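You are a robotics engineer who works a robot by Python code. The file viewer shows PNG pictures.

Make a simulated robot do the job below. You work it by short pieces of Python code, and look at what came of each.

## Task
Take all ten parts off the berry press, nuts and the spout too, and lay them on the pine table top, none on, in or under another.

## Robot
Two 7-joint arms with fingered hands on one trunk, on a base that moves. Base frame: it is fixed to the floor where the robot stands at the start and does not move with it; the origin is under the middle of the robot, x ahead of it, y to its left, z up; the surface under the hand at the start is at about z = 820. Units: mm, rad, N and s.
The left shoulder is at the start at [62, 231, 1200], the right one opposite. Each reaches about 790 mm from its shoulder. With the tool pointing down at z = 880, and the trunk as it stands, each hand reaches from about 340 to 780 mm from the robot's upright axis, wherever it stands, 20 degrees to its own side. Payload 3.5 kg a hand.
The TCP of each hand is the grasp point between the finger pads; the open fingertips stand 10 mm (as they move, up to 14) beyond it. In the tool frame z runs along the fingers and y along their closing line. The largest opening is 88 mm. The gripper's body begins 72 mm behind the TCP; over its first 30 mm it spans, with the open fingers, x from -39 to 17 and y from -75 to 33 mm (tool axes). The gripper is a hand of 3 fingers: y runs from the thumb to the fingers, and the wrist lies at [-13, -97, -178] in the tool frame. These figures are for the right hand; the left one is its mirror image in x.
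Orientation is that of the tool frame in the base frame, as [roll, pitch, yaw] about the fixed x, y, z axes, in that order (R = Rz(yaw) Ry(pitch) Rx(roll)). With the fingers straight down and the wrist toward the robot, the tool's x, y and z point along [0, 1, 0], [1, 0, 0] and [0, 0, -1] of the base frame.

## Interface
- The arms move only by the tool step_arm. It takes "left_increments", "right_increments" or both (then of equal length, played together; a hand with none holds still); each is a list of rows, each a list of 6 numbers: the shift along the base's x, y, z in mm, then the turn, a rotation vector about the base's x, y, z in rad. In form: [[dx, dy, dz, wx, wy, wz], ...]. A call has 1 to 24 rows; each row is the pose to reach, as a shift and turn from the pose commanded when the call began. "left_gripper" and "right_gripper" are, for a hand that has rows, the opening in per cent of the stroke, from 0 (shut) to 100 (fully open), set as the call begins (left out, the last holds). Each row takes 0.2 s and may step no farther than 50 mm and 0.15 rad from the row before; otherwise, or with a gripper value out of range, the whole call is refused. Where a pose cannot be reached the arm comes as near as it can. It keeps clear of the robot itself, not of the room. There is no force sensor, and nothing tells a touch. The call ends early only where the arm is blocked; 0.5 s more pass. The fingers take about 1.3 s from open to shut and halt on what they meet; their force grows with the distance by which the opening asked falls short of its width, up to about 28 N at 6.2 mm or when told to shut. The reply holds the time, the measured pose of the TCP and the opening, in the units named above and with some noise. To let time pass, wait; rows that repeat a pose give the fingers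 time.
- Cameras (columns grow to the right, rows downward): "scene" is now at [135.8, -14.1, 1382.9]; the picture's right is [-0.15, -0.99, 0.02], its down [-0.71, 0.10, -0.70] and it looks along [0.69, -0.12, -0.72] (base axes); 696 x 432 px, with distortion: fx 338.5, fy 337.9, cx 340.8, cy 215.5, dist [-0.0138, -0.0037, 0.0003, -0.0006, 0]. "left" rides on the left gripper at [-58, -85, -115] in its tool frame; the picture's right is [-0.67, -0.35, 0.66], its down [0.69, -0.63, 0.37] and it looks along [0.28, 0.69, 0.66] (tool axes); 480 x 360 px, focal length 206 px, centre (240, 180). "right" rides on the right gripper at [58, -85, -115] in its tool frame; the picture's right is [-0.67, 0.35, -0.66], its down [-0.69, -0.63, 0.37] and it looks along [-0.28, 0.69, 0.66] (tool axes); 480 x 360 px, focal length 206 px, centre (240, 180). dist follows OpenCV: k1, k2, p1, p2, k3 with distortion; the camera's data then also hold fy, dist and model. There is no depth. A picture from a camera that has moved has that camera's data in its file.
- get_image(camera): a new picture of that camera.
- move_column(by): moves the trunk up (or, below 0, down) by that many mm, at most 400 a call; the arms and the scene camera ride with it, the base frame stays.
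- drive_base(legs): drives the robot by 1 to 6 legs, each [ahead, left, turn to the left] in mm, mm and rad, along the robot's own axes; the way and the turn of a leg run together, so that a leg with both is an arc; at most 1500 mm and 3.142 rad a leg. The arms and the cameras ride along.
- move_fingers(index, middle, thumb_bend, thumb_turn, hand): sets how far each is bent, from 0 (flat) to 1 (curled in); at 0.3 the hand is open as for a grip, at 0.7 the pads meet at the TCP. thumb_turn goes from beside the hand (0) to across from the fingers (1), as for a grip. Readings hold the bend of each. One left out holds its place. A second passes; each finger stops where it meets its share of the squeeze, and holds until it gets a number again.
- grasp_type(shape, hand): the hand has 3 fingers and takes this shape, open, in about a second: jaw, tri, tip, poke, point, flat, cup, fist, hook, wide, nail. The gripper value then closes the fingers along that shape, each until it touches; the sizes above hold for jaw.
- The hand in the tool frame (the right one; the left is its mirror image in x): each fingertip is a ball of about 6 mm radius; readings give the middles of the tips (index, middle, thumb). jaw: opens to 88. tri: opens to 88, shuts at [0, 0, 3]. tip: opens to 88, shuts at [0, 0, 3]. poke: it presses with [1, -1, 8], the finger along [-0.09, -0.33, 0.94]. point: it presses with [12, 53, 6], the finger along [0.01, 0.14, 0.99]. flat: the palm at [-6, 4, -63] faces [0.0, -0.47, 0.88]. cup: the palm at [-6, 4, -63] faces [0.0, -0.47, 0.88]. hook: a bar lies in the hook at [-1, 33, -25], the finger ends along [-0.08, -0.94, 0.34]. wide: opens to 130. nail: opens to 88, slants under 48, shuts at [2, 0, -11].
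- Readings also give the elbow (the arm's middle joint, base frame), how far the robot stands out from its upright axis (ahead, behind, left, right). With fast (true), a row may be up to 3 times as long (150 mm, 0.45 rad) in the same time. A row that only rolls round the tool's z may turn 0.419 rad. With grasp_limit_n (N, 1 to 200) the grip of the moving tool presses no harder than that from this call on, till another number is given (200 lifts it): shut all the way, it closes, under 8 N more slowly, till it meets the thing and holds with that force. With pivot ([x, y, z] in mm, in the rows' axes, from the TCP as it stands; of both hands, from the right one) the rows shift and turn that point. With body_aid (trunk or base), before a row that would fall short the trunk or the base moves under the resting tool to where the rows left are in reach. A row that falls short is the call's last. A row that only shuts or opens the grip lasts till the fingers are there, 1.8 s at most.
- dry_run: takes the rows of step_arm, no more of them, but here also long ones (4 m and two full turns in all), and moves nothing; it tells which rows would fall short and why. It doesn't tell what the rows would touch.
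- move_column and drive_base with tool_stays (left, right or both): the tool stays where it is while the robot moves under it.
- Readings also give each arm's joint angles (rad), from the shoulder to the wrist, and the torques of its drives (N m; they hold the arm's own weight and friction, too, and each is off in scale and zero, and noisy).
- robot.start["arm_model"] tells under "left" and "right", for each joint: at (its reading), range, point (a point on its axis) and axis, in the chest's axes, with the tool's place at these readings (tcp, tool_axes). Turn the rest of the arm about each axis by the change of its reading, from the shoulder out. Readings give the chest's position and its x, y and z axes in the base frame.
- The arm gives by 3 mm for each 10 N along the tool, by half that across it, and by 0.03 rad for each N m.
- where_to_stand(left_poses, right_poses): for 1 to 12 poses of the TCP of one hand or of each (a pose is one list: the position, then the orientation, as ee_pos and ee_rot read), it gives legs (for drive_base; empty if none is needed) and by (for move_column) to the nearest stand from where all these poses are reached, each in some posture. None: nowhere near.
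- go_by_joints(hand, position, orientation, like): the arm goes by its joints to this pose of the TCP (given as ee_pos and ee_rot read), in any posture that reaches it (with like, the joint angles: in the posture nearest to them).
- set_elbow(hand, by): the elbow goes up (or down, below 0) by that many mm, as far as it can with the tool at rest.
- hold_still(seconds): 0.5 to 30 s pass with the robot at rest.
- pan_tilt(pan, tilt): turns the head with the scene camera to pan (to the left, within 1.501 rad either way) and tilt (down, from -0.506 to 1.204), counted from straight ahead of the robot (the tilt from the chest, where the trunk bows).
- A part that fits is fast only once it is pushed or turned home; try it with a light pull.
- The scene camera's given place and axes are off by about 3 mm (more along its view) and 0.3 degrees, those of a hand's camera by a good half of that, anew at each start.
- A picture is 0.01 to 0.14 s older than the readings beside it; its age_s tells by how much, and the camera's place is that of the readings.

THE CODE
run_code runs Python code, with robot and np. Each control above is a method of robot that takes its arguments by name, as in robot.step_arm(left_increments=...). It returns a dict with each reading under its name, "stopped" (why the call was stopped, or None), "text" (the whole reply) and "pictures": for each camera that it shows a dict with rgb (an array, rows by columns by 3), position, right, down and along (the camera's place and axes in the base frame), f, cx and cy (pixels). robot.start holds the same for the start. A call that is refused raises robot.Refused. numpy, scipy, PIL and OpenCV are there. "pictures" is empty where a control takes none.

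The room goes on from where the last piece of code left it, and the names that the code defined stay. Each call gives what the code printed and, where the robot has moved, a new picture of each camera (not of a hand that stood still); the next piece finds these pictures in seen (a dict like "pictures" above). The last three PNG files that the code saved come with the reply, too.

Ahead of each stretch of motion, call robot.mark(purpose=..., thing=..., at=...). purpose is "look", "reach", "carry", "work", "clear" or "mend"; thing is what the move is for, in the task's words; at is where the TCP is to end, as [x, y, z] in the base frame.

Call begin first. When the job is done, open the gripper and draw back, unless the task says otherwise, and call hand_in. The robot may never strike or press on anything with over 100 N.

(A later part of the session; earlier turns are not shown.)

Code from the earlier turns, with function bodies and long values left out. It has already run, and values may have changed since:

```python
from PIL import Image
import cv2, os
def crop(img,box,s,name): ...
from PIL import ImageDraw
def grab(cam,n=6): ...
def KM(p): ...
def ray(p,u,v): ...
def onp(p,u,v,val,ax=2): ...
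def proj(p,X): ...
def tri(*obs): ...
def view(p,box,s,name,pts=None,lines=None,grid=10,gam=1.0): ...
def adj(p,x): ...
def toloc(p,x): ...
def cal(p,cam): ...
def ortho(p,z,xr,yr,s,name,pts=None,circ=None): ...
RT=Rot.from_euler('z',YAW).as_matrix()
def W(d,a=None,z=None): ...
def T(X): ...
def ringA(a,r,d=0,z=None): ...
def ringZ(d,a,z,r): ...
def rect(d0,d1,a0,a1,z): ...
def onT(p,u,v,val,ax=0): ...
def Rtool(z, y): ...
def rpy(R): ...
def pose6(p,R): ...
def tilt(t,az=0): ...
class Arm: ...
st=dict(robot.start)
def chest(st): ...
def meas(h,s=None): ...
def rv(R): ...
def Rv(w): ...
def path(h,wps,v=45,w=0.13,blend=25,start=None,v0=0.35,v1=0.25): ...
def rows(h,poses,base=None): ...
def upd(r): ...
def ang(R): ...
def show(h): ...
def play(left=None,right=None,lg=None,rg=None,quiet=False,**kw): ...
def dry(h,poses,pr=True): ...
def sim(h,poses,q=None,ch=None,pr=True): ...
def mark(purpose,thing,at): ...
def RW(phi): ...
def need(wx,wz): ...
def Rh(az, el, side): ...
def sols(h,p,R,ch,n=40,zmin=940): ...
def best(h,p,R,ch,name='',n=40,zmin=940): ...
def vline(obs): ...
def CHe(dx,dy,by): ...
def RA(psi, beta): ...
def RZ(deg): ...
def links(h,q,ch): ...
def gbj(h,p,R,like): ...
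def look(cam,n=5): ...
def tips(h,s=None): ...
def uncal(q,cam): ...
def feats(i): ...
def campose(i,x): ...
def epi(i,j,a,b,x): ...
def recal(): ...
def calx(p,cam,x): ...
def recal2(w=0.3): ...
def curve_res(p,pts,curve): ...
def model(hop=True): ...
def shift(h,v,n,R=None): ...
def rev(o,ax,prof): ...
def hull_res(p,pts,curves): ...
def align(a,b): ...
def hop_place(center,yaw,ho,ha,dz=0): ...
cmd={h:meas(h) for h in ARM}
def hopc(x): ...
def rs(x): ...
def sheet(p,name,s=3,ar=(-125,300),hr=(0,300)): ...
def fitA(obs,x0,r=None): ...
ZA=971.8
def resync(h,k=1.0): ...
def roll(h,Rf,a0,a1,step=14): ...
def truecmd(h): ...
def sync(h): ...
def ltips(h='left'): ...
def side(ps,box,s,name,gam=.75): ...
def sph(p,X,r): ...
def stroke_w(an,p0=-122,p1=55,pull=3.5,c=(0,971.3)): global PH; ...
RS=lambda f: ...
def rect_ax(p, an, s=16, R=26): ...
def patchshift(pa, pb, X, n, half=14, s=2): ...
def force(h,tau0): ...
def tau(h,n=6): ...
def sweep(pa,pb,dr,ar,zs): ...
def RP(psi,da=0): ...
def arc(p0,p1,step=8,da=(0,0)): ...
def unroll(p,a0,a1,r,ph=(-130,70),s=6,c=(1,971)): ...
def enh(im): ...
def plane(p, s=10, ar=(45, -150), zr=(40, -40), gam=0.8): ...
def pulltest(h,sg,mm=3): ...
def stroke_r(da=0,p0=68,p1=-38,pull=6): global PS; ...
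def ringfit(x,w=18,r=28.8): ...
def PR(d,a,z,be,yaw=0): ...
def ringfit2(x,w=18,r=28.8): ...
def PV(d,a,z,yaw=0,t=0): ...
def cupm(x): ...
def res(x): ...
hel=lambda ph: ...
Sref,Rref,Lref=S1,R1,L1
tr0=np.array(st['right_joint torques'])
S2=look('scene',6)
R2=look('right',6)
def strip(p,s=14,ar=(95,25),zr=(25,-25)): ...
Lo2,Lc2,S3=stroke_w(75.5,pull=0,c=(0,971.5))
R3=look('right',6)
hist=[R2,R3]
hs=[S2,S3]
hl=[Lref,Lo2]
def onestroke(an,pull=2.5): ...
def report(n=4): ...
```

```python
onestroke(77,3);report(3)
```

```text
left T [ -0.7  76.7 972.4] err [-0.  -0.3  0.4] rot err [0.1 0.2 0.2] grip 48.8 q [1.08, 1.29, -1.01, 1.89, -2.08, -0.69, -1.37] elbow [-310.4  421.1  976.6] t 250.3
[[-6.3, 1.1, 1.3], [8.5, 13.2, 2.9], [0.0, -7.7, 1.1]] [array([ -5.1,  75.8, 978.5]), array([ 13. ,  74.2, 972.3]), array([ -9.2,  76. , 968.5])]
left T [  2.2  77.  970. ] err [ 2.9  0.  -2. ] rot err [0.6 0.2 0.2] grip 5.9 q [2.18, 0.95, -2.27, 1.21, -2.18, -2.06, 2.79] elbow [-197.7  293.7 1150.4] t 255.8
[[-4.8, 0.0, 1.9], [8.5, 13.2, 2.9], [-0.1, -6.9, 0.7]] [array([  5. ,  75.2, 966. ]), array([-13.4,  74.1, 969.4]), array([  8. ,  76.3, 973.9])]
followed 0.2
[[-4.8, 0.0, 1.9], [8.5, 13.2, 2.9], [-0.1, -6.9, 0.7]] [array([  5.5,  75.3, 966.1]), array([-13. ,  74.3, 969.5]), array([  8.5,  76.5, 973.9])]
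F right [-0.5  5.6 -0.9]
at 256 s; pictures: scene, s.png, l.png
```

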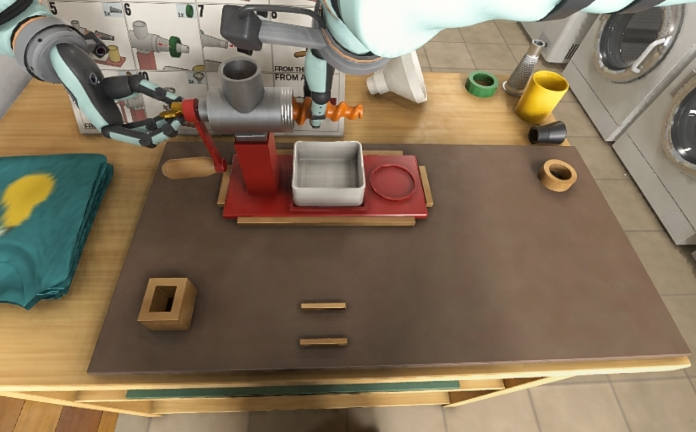

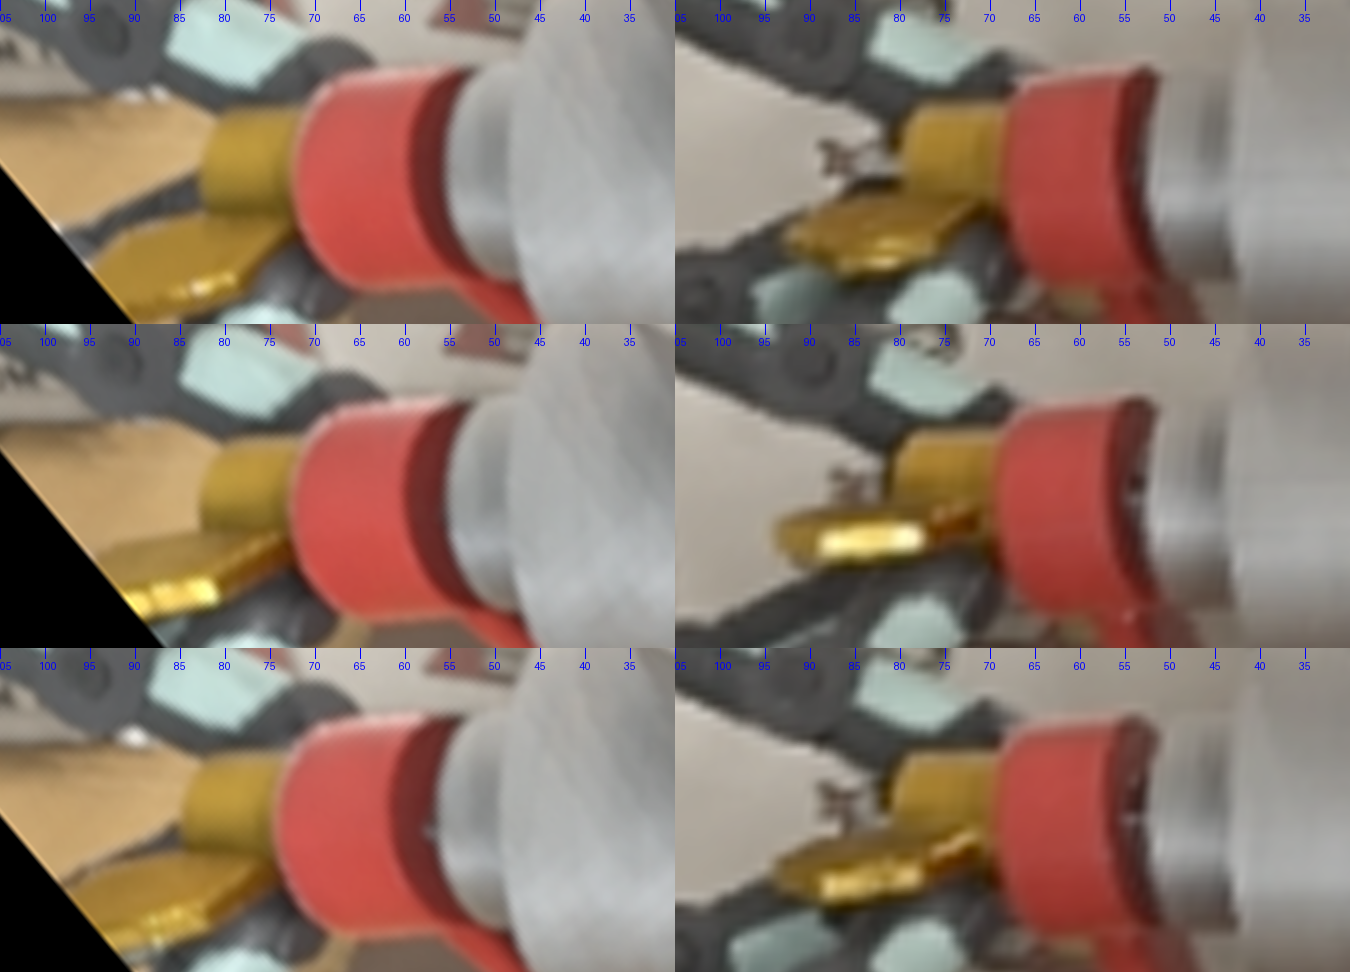

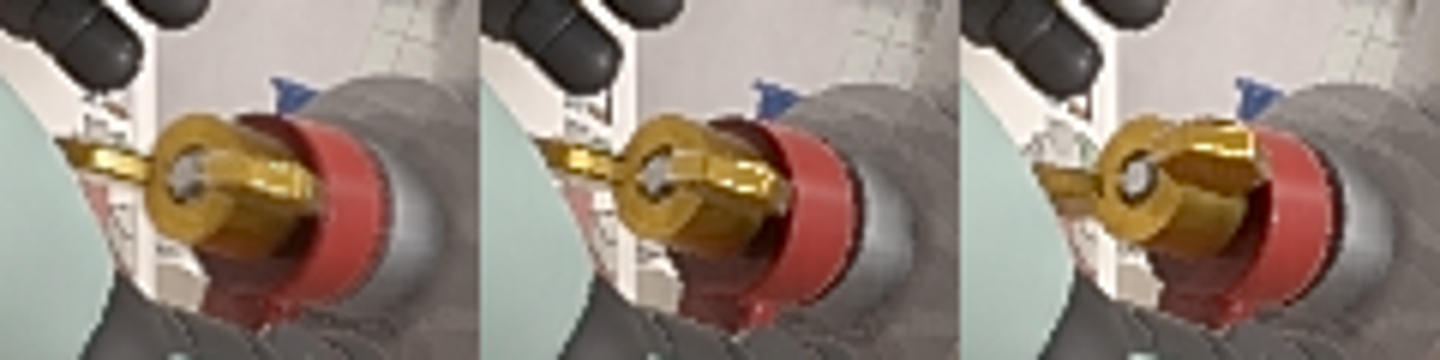

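```python
Image.fromarray(np.vstack([strip(p,7,(95,-130),(16,-18)) for p in [Sref]+hs])).save('s.png')
def endview(p,a0,s=22,r=13):
    D,Z=np.meshgrid(np.arange(r,-r,-1/s),np.arange(r,-r,-1/s))
    X=W(np.c_[D.ravel(),np.full(D.size,a0),ZA+Z.ravel()]);uv=proj(p,X).astype(np.float32).reshape(*D.shape,2)
    return cv2.remap((255*(p['rgb']/255.)**.7).astype(np.uint8),uv[...,0],uv[...,1],cv2.INTER_CUBIC)
Image.fromarray(np.hstack([endview(p,a,14) for p,a in zip(hl,[75,76.5,77,77.5])])).save('l.png')
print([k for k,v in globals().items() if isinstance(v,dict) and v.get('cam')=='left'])
```

```text
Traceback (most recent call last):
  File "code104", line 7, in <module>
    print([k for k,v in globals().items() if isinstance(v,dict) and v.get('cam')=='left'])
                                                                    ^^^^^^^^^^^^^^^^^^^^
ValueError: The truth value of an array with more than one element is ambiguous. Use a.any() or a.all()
at 256 s; pictures: s.png, l.png
```

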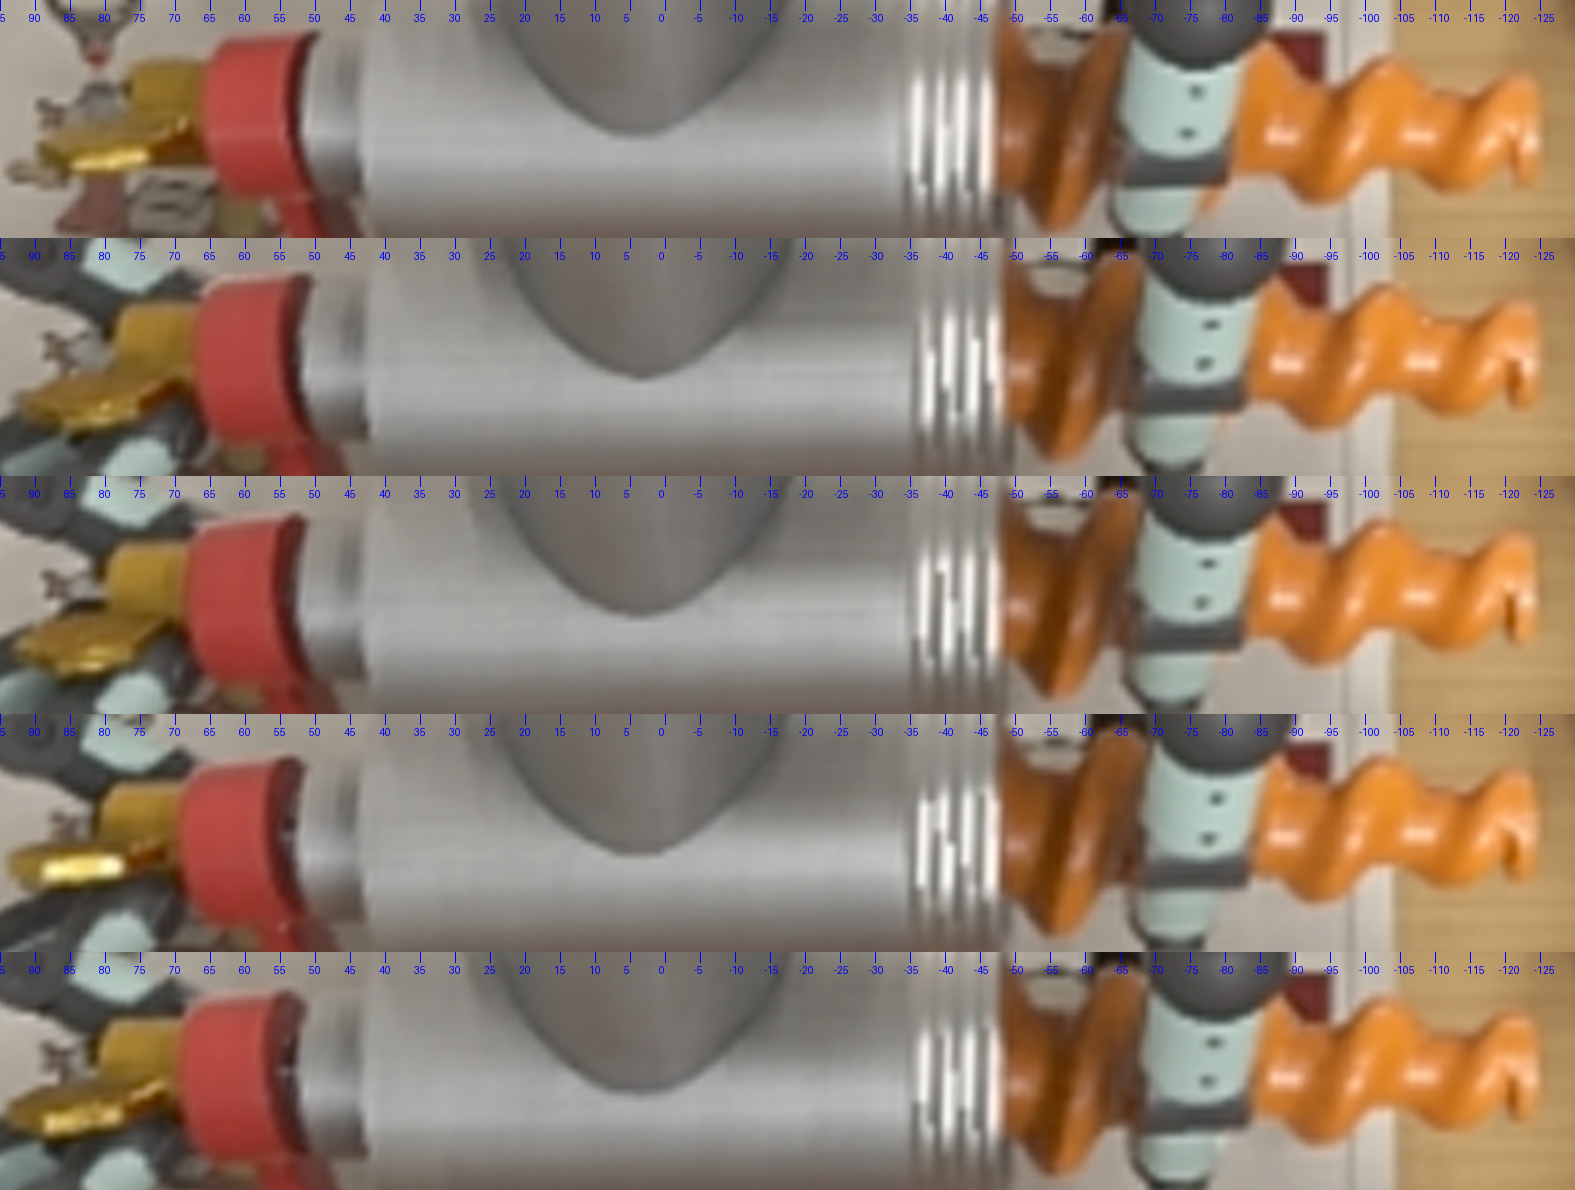

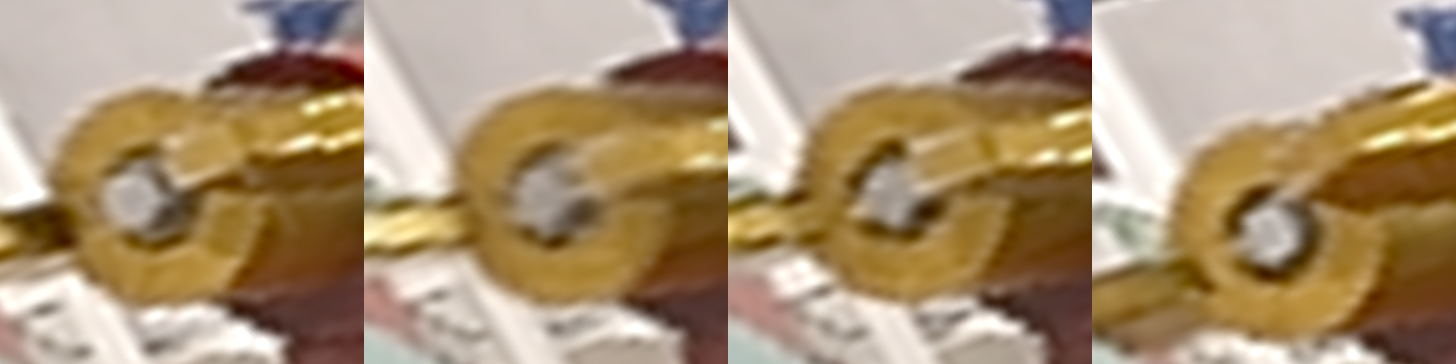

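```python
def onestroke(an,pull=3):
    Lo,Lc,S=stroke_w(an,pull=0,c=(-0.7,972))
    R=look('right',3);a0=T(meas('left')[0])[1]
    play(left=shift('left',[0,pull,0],1),quiet=True);fo=T(meas('left')[0])[1]-a0
    R2=look('right',5);S=look('scene',4);hist.append(R2);hs.append(S);hl.append(Lo)
    print('followed',round(fo,1),'F right',force('right',tr0));return fo
fo=onestroke(77.5);report(3)
```

```text
left T [ -1.1  76.8 971.6] err [-0.4 -0.7 -0.4] rot err [ 0.2 -0.2  0.1] grip 48.9 q [1.09, 1.3, -1.01, 1.89, -2.08, -0.69, -1.37] elbow [-307.1  418.3  975.6] t 259.1
[[-5.1, 2.7, 2.3], [10.0, 12.0, 3.2], [-1.3, -7.1, 1.9]] [array([ -2. ,  74.6, 979.9]), array([ 13.9,  73.7, 972. ]), array([ -8.3,  75. , 971.4])]
left T [  1.6  77.  969.9] err [ 2.3 -0.5 -2.1] rot err [ 0.4 -0.2  0.2] grip 3.3 q [2.22, 0.97, -2.29, 1.23, -2.17, -2.06, 2.78] elbow [-195.3  295.6 1154.1] t 264.6
[[-5.4, 0.9, 1.6], [11.3, 11.0, 3.0], [-1.3, -7.1, 1.9]] [array([  4. ,  75.4, 965. ]), array([-13.8,  73.9, 972.8]), array([  8.2,  75.1, 972.9])]
followed 0.6 F right [-1.2 11.  -2.8]
at 265 s; pictures: scene, s.png, l.png
```

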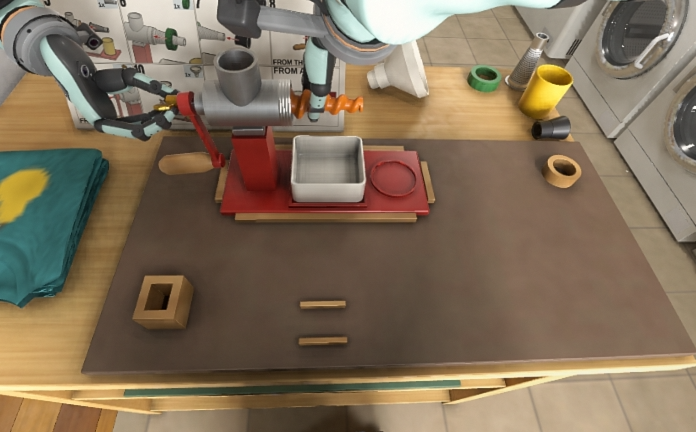

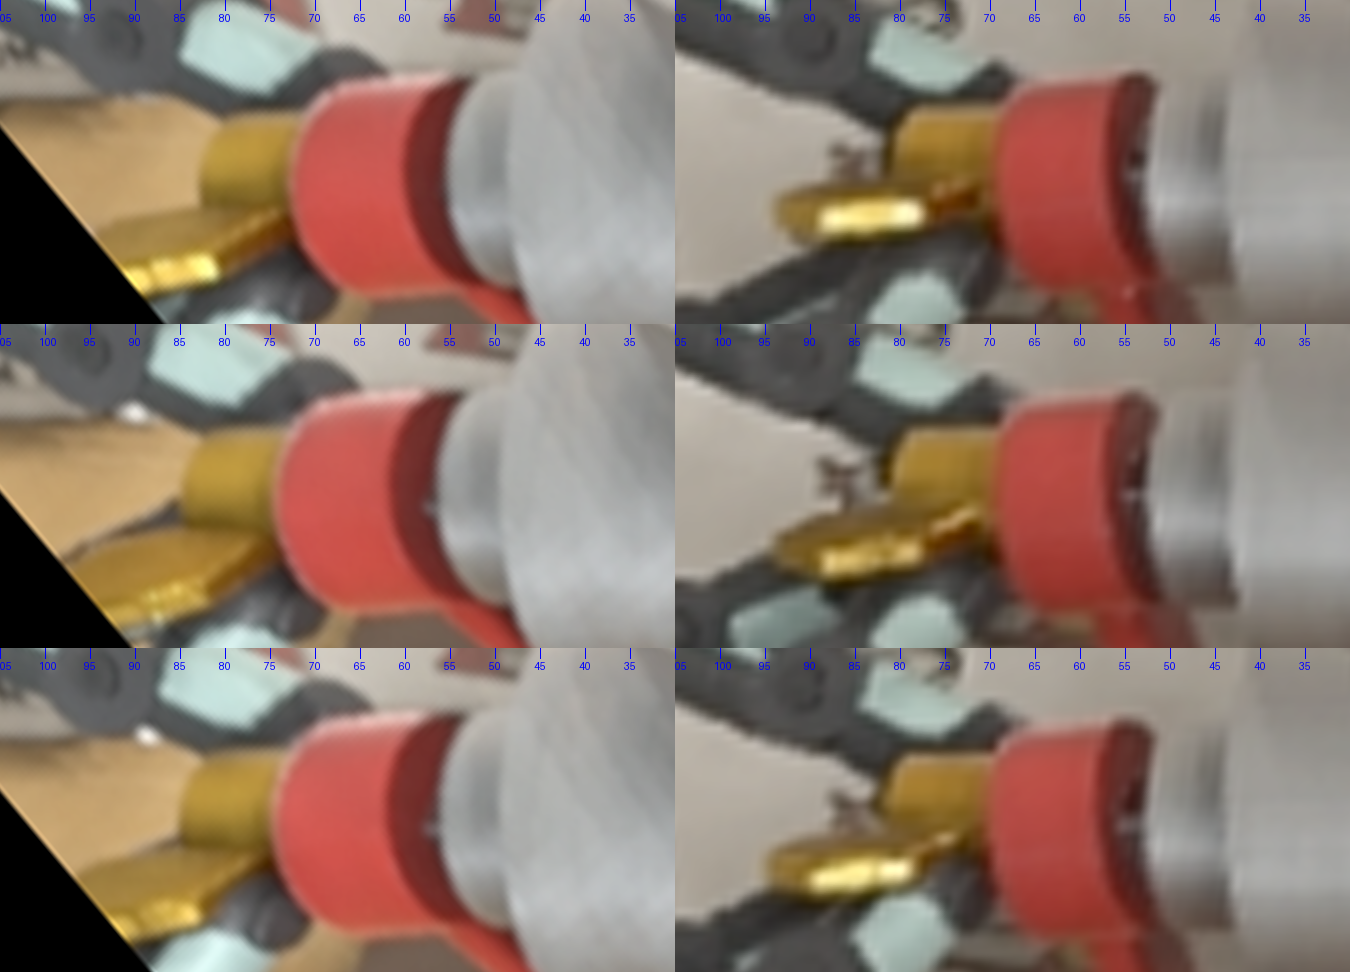

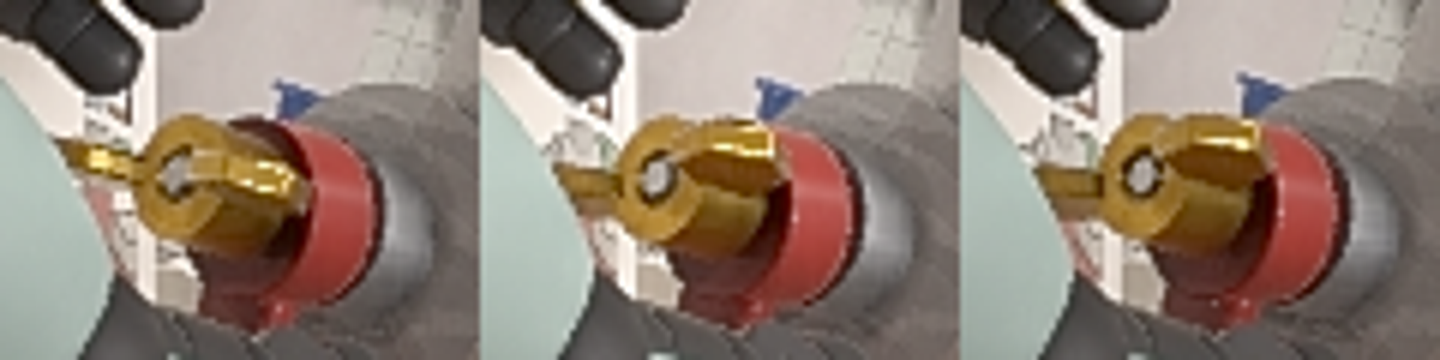

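```python
for an in (78,78.5):
    fo=onestroke(an)
    if fo>1.7: break
report(3)
```

```text
left T [ -0.4  78.3 972.1] err [0.3 0.3 0.1] rot err [0.3 0.1 0.3] grip 48.1 q [1.11, 1.31, -1.03, 1.89, -2.06, -0.69, -1.38] elbow [-307.3  422.1  982.4] t 268.0
[[-5.1, 1.4, 2.4], [9.4, 12.4, 3.9], [-0.7, -6.7, 0.1]] [array([ -3.2,  75.7, 979. ]), array([ 13.8,  74.2, 972.5]), array([ -7.7,  78. , 970.9])]
left T [  1.6  78.4 969.9] err [ 2.3  0.4 -2.1] rot err [ 0.5  0.2 -0.1] grip 5.9 q [2.19, 0.96, -2.28, 1.21, -2.17, -2.07, 2.79] elbow [-196.9  296.5 1153.1] t 273.2
[[-6.1, 2.7, 2.5], [7.3, 11.0, 2.9], [-2.9, -7.1, 1.0]] [array([  2.9,  75.9, 963.3]), array([-11.6,  75.5, 969.6]), array([  9.1,  77.4, 971.6])]
followed 1.6 F right [-3.7  2.9  1.7]
left T [ -2.   79.2 971.4] err [-1.3  0.7 -0.6] rot err [-0.1  0.2  0.2] grip 48.4 q [1.03, 1.28, -0.93, 1.89, -2.15, -0.65, -1.33] elbow [-312.6  418.2  968.2] t 277.0
[[-6.5, -0.2, 0.8], [10.7, 11.2, 2.9], [-3.1, -1.6, -1.9]] [array([ -5.8,  77.8, 978.8]), array([ 13. ,  75.7, 970.3]), array([ -5.2,  80.5, 975.2])]
left T [  0.7  79.9 974.1] err [1.4 1.4 2.1] rot err [ 0.  -0.1  0.4] grip 0.0 q [2.22, 0.97, -2.3, 1.22, -2.15, -2.07, 2.79] elbow [-193.   296.1 1152. ] t 282.4
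[[-3.7, -5.7, -0.7], [8.2, 0.3, 3.1], [2.4, 0.4, 1.0]] [array([  7.5,  80.6, 974.3]), array([ -4.2,  76.8, 980.6]), array([ -1. ,  78.9, 975.8])]
followed 1.4 F right [-3.2  4.4 -1. ]
at 284 s; pictures: scene, left, s.png, l.png
```

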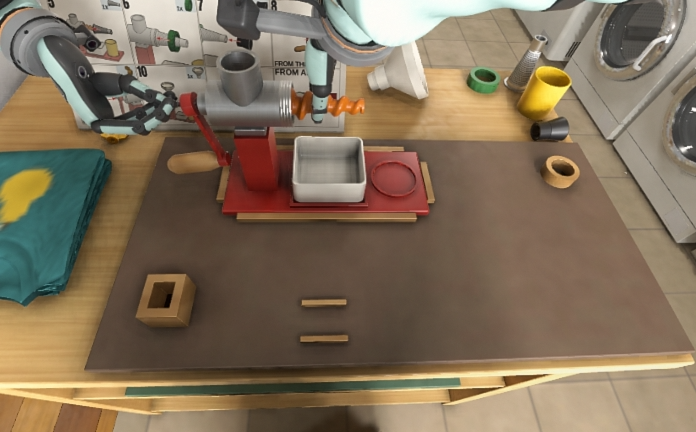

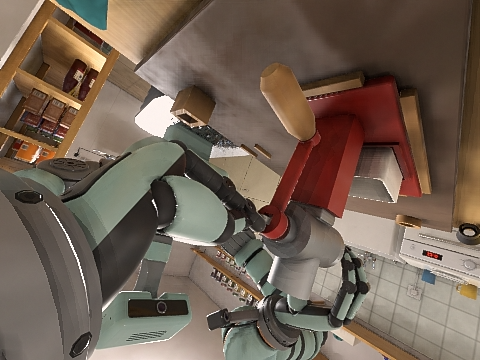

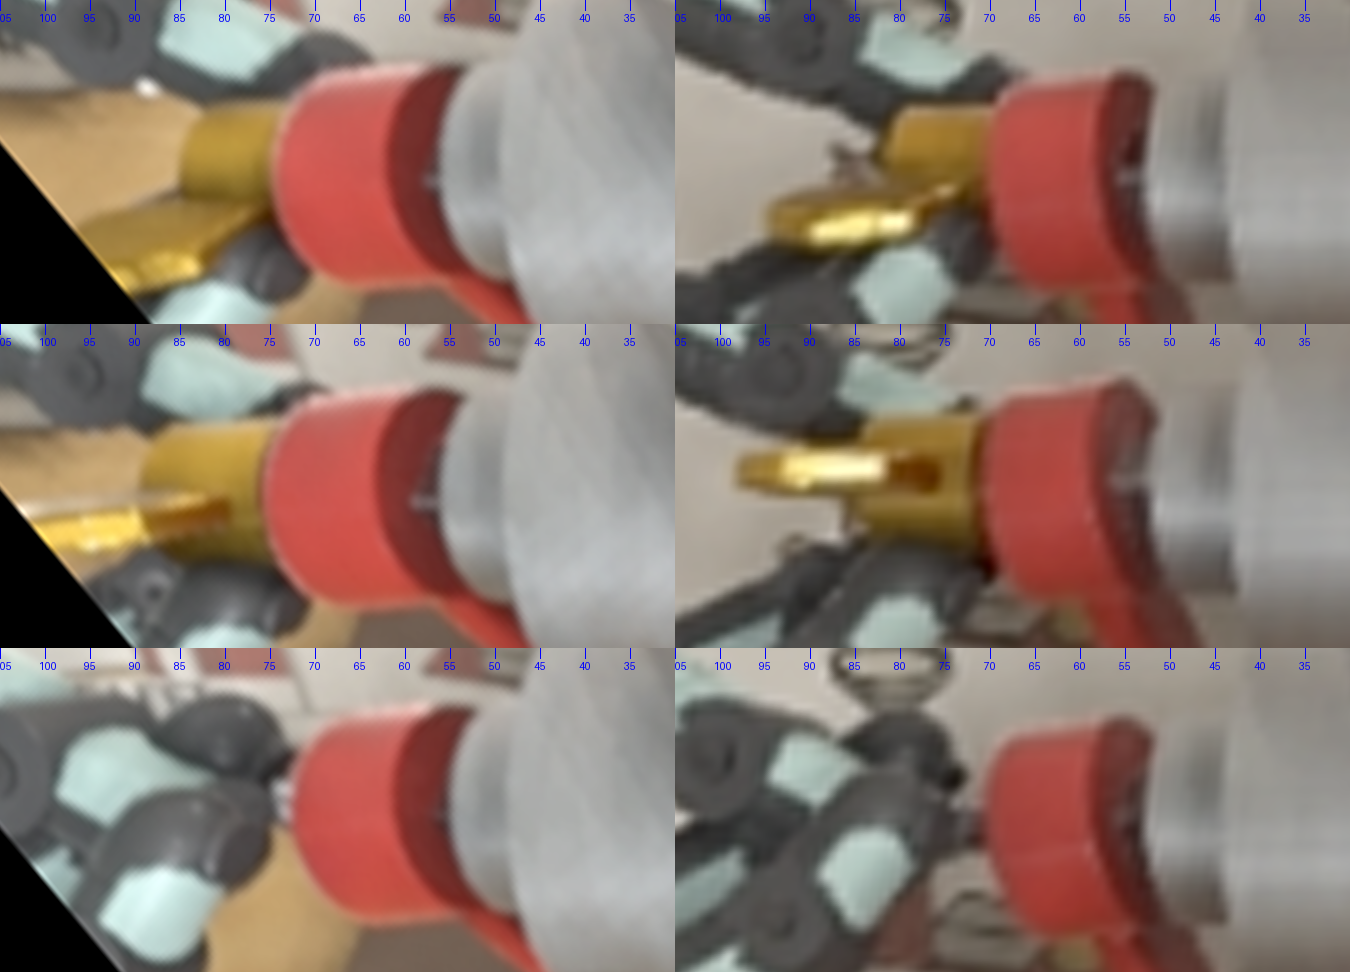

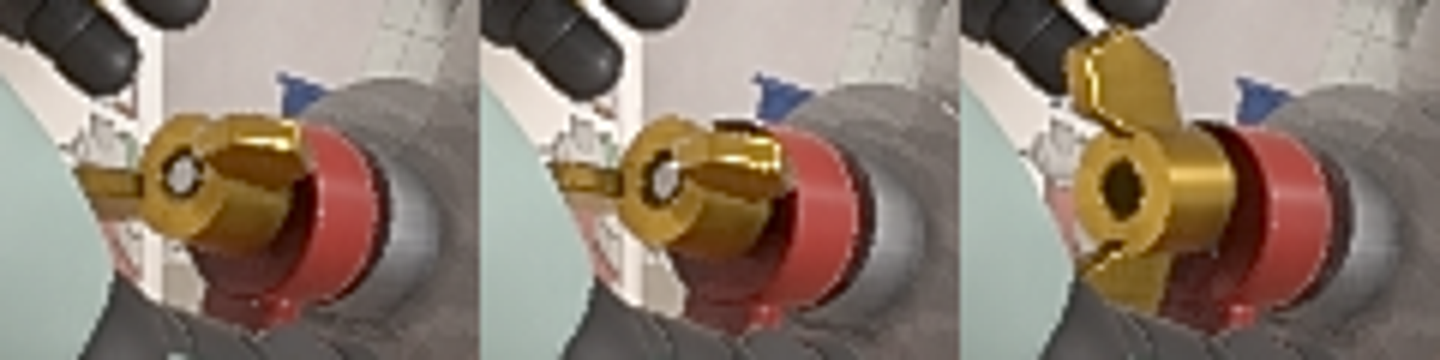

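```python
S1=look('scene',8);R1=look('right',6);L1=look('left',6)
show('left');show('right')
view(S1,(60,70,260,200),6,'s.png',gam=.7)
view(L1,(190,40,400,300),4.5,'l.png',gam=.6)
view(R1,(0,50,200,250),5,'r.png',gam=.7)
print(onT(S1,113,138,825,2))
```

```text
left T [ -2.   81.3 971.9] err [-1.3 -0.2 -0.1] rot err [ 0.   0.1 -0.1] grip 0.0 q [2.21, 0.97, -2.3, 1.22, -2.15, -2.08, 2.79] elbow [-198.1  295.4 1154.9] t 283.8
right T [  1.6 -69.9 974.3] err [ 1.3 -1.4  0.8] rot err [ 0.   0.  -0.1] grip 18.8 q [2.23, 0.99, -1.49, 2.02, 1.8, -1.58, 2.23] elbow [-126.7 -398.4 1177.1] t 283.8
[ 96.8 243.8 825. ]
at 284 s; pictures: s.png, l.png, r.png
```

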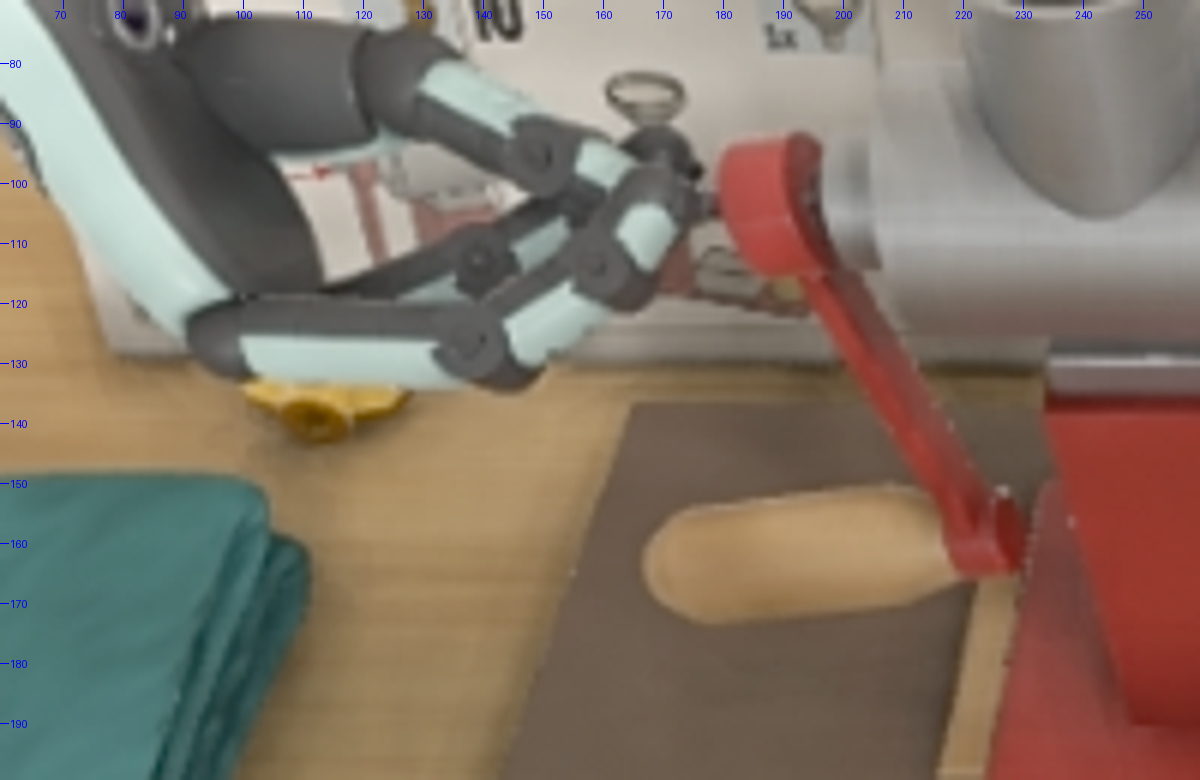

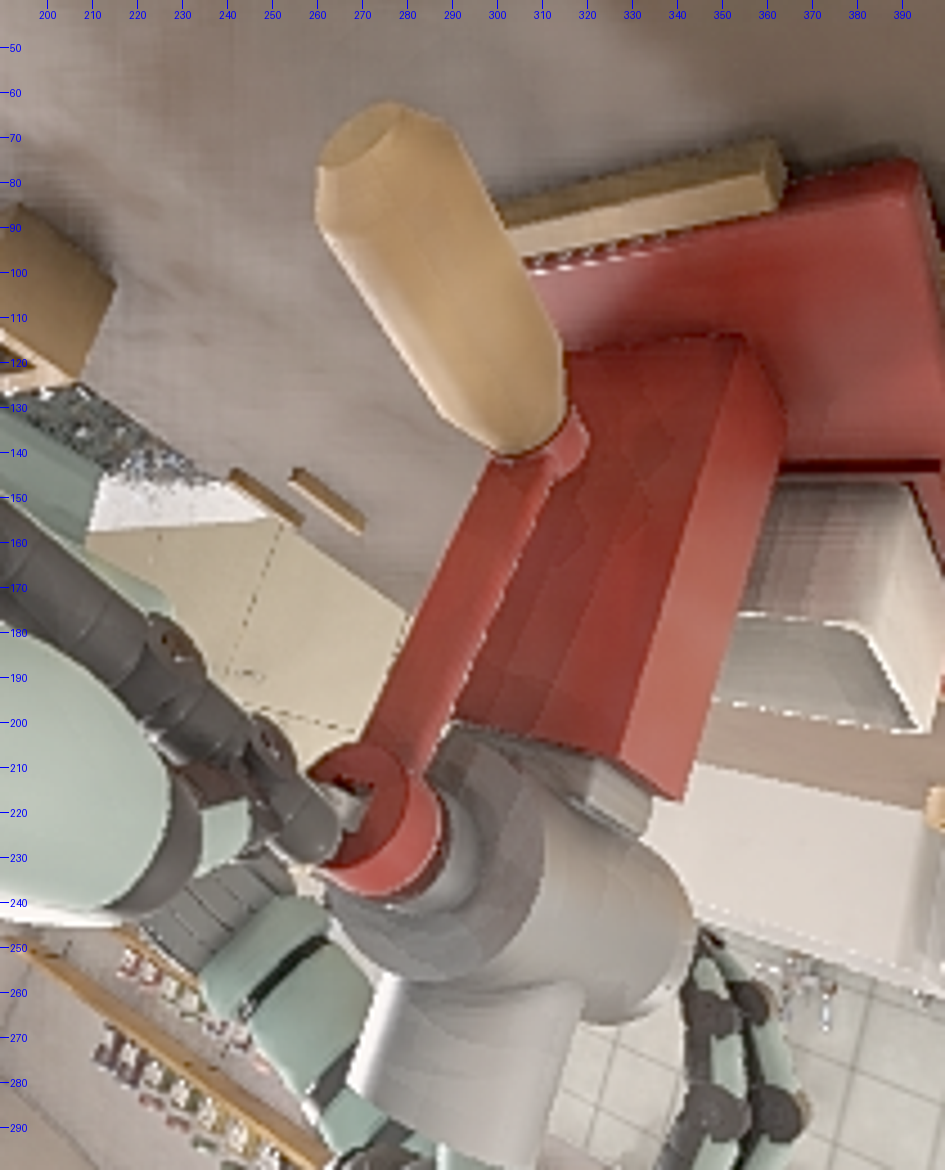

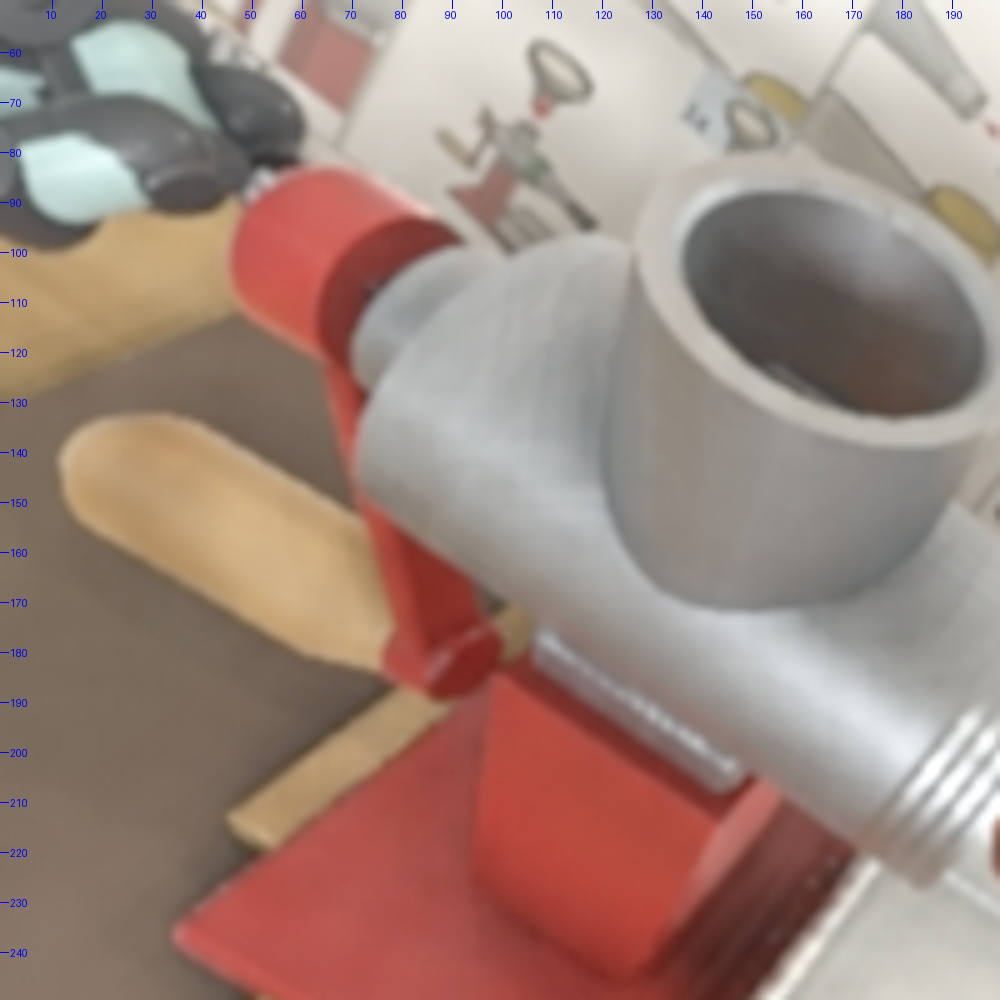

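```python
mark('reach','crank',W(-1,62.5,971))
sync('left');P=cmd['left'][0];print(T(P))
play(left=[cmd['left']]*2+roll('left',RW,55,-90,23.5),lg=48);PH=-90
S1=look('scene',6);R1=look('right',6);L1=look('left',6)
hub=lambda x:rev(W(x[0],x[1],x[2]),RT@np.array([x[3],1,x[4]]),[(-6,11),(6,11)])
c=hub([-1.5,60,971,0,-.12])
view(S1,(150,70,240,140),10,'s.png',lines=c,gam=.7)
view(L1,(220,170,310,270),9,'l.png',lines=c,pts=np.array(tips('left')),gam=.6)
view(R1,(20,60,120,150),9,'r.png',lines=c,gam=.7)
```

```text
[ -1.2  81.1 972. ]
left T [ -0.6  81.7 972.3] err [0.6 0.5 0.3] rot err [ 0.2  0.3 -0.2] grip 41.2 q [1.37, 1.47, -1.29, 2.02, -2.03, -0.38, -0.99] elbow [-316.5  425.7 1048.7] t 287.8
at 288 s; pictures: scene, left, s.png, l.png, r.png
```

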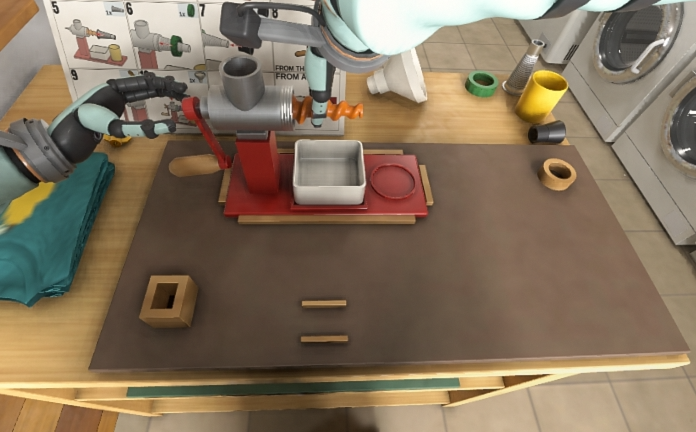

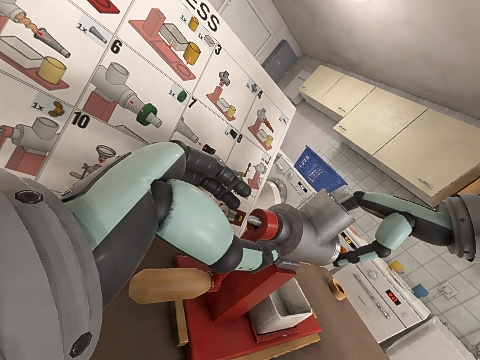

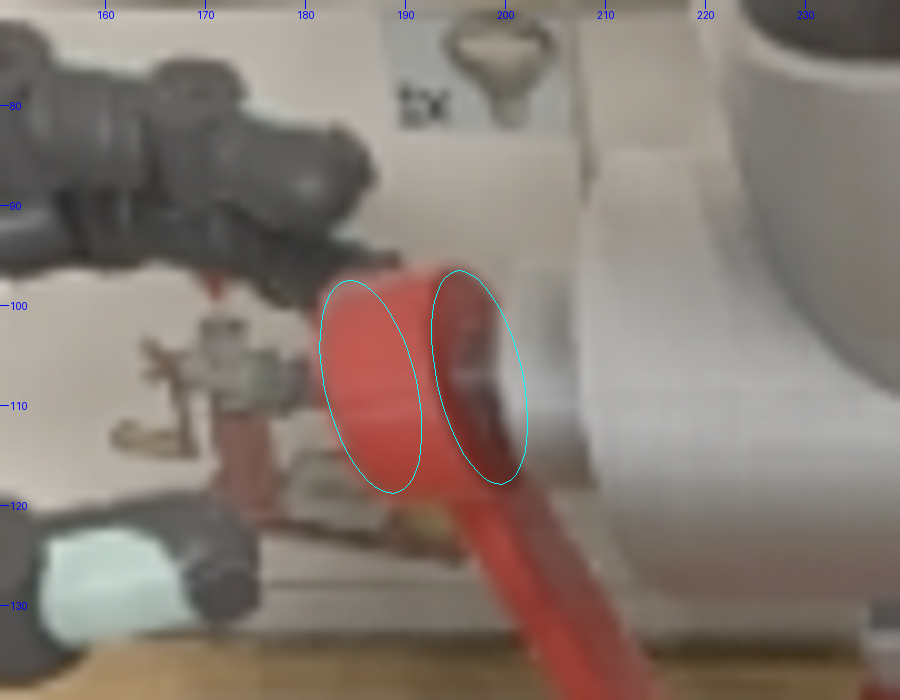

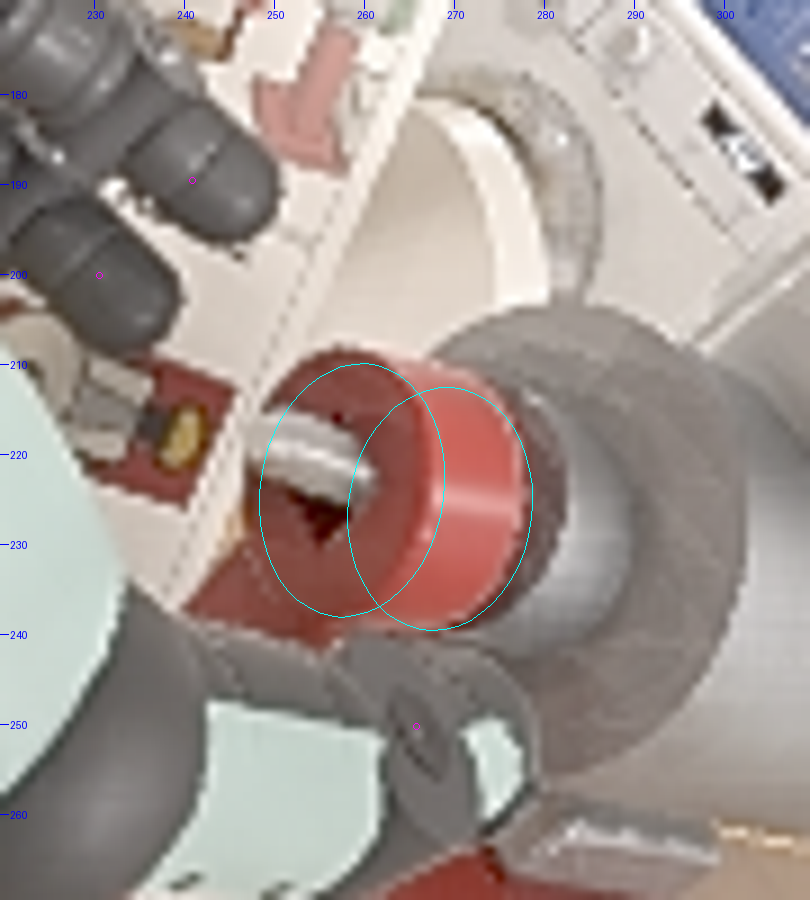

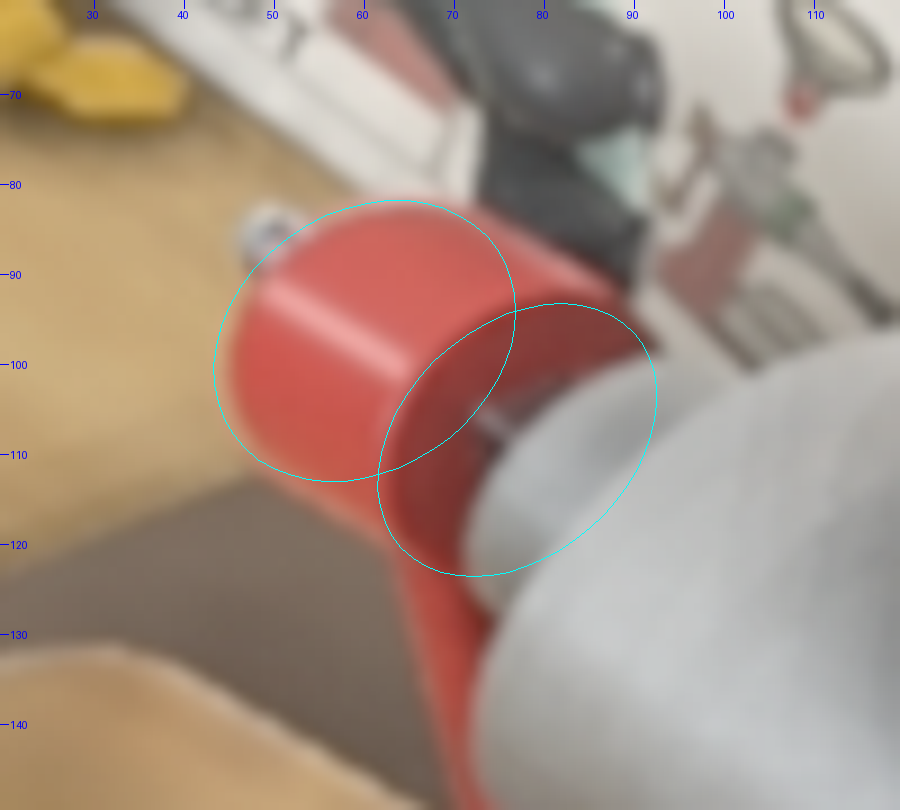

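```python
def top(p,dr,ar,z,s,name=None,gam=.75,step=20):
    D,A=np.meshgrid(np.arange(dr[1],dr[0],-1/s),np.arange(ar[1],ar[0],-1/s),indexing='ij')
    X=W(np.c_[D.ravel(),A.ravel(),np.full(D.size,z)]);uv=proj(p,X).astype(np.float32).reshape(*D.shape,2)
    I=Image.fromarray(cv2.remap((255*(p['rgb']/255.)**gam).astype(np.uint8),uv[...,0],uv[...,1],cv2.INTER_CUBIC));d=ImageDraw.Draw(I)
    for a in range(ar[0]//step*step,ar[1],step):
        x=(ar[1]-a)*s;d.line([(x,0),(x,8)],fill=(0,0,255));d.text((x-8,9),str(a),fill=(0,0,255))
    for v in range(dr[0]//step*step,dr[1],step):
        y=(dr[1]-v)*s;d.line([(0,y),(8,y)],fill=(0,0,255));d.text((10,y-5),str(v),fill=(0,0,255))
    if name:I.save(name)
    return I
top(hs[-2],(-270,160),(100,400),822,2.6,'s.png')
ch=chest(st)
for nm,pp in [('crank C',PV(-110,190,829,-90)),('crank B',PV(-220,192,829,-90)),('crank B45',PV(-222,200,829,-75)),('hous C',PV(0,189,880,-90)),('hous B',PV(-204,300,880,-70)),('hous B2',PV(-204,330,880,-40))]:
    best('left',*pp,ch,name=nm,n=20)
```

```text
crank C 1 0.55 [0.86, 1.32, -0.46, 1.97, -1.66, 1.58, 1.71] [-342.  433.  971.]
crank C -1 0.3 [1.47, 1.57, -1.3, 1.99, 2.56, -1.16, -0.86] [-335.  433. 1075.]
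crank B 1 0.12 [2.42, 0.0, 2.44, 2.37, 0.73, 2.01, -0.88] [-174.   47. 1159.]
crank B -1 0.01 [-0.1, 2.18, 0.06, 2.31, 2.85, -0.79, -1.33] [-406.  409. 1176.]
crank B45 1 0.07 [2.35, -0.01, 2.36, 2.44, 0.79, 2.15, -0.86] [-165.   52. 1140.]
crank B45 -1 0.12 [0.08, 1.34, 0.27, 2.4, 2.26, -1.49, -0.24] [-473.  448.  954.]
hous C 1 1.03 [1.39, 1.19, -0.85, 1.49, -1.6, 1.7, 1.53] [-252.  390. 1017.]
hous C -1 0.38 [1.19, 0.99, -0.43, 1.48, 2.48, -2.05, -0.32] [-242.  368.  954.]
hous B 1 0.35 [2.17, 2.19, -2.0, 2.17, -1.22, 1.29, 1.62] [-507.  437. 1100.]
hous B -1 0.29 [-0.08, 1.38, 0.6, 2.11, 2.57, -1.73, -0.35] [-496.  451.  980.]
hous B2 1 0.32 [-0.83, 1.49, 1.09, 2.17, -1.44, 1.13, 2.26] [-555.  440. 1067.]
hous B2 -1 0.26 [2.27, 0.33, 2.05, 2.25, -0.74, -2.28, -2.0] [-155.  158. 1157.]
at 288 s; pictures: s.png
```

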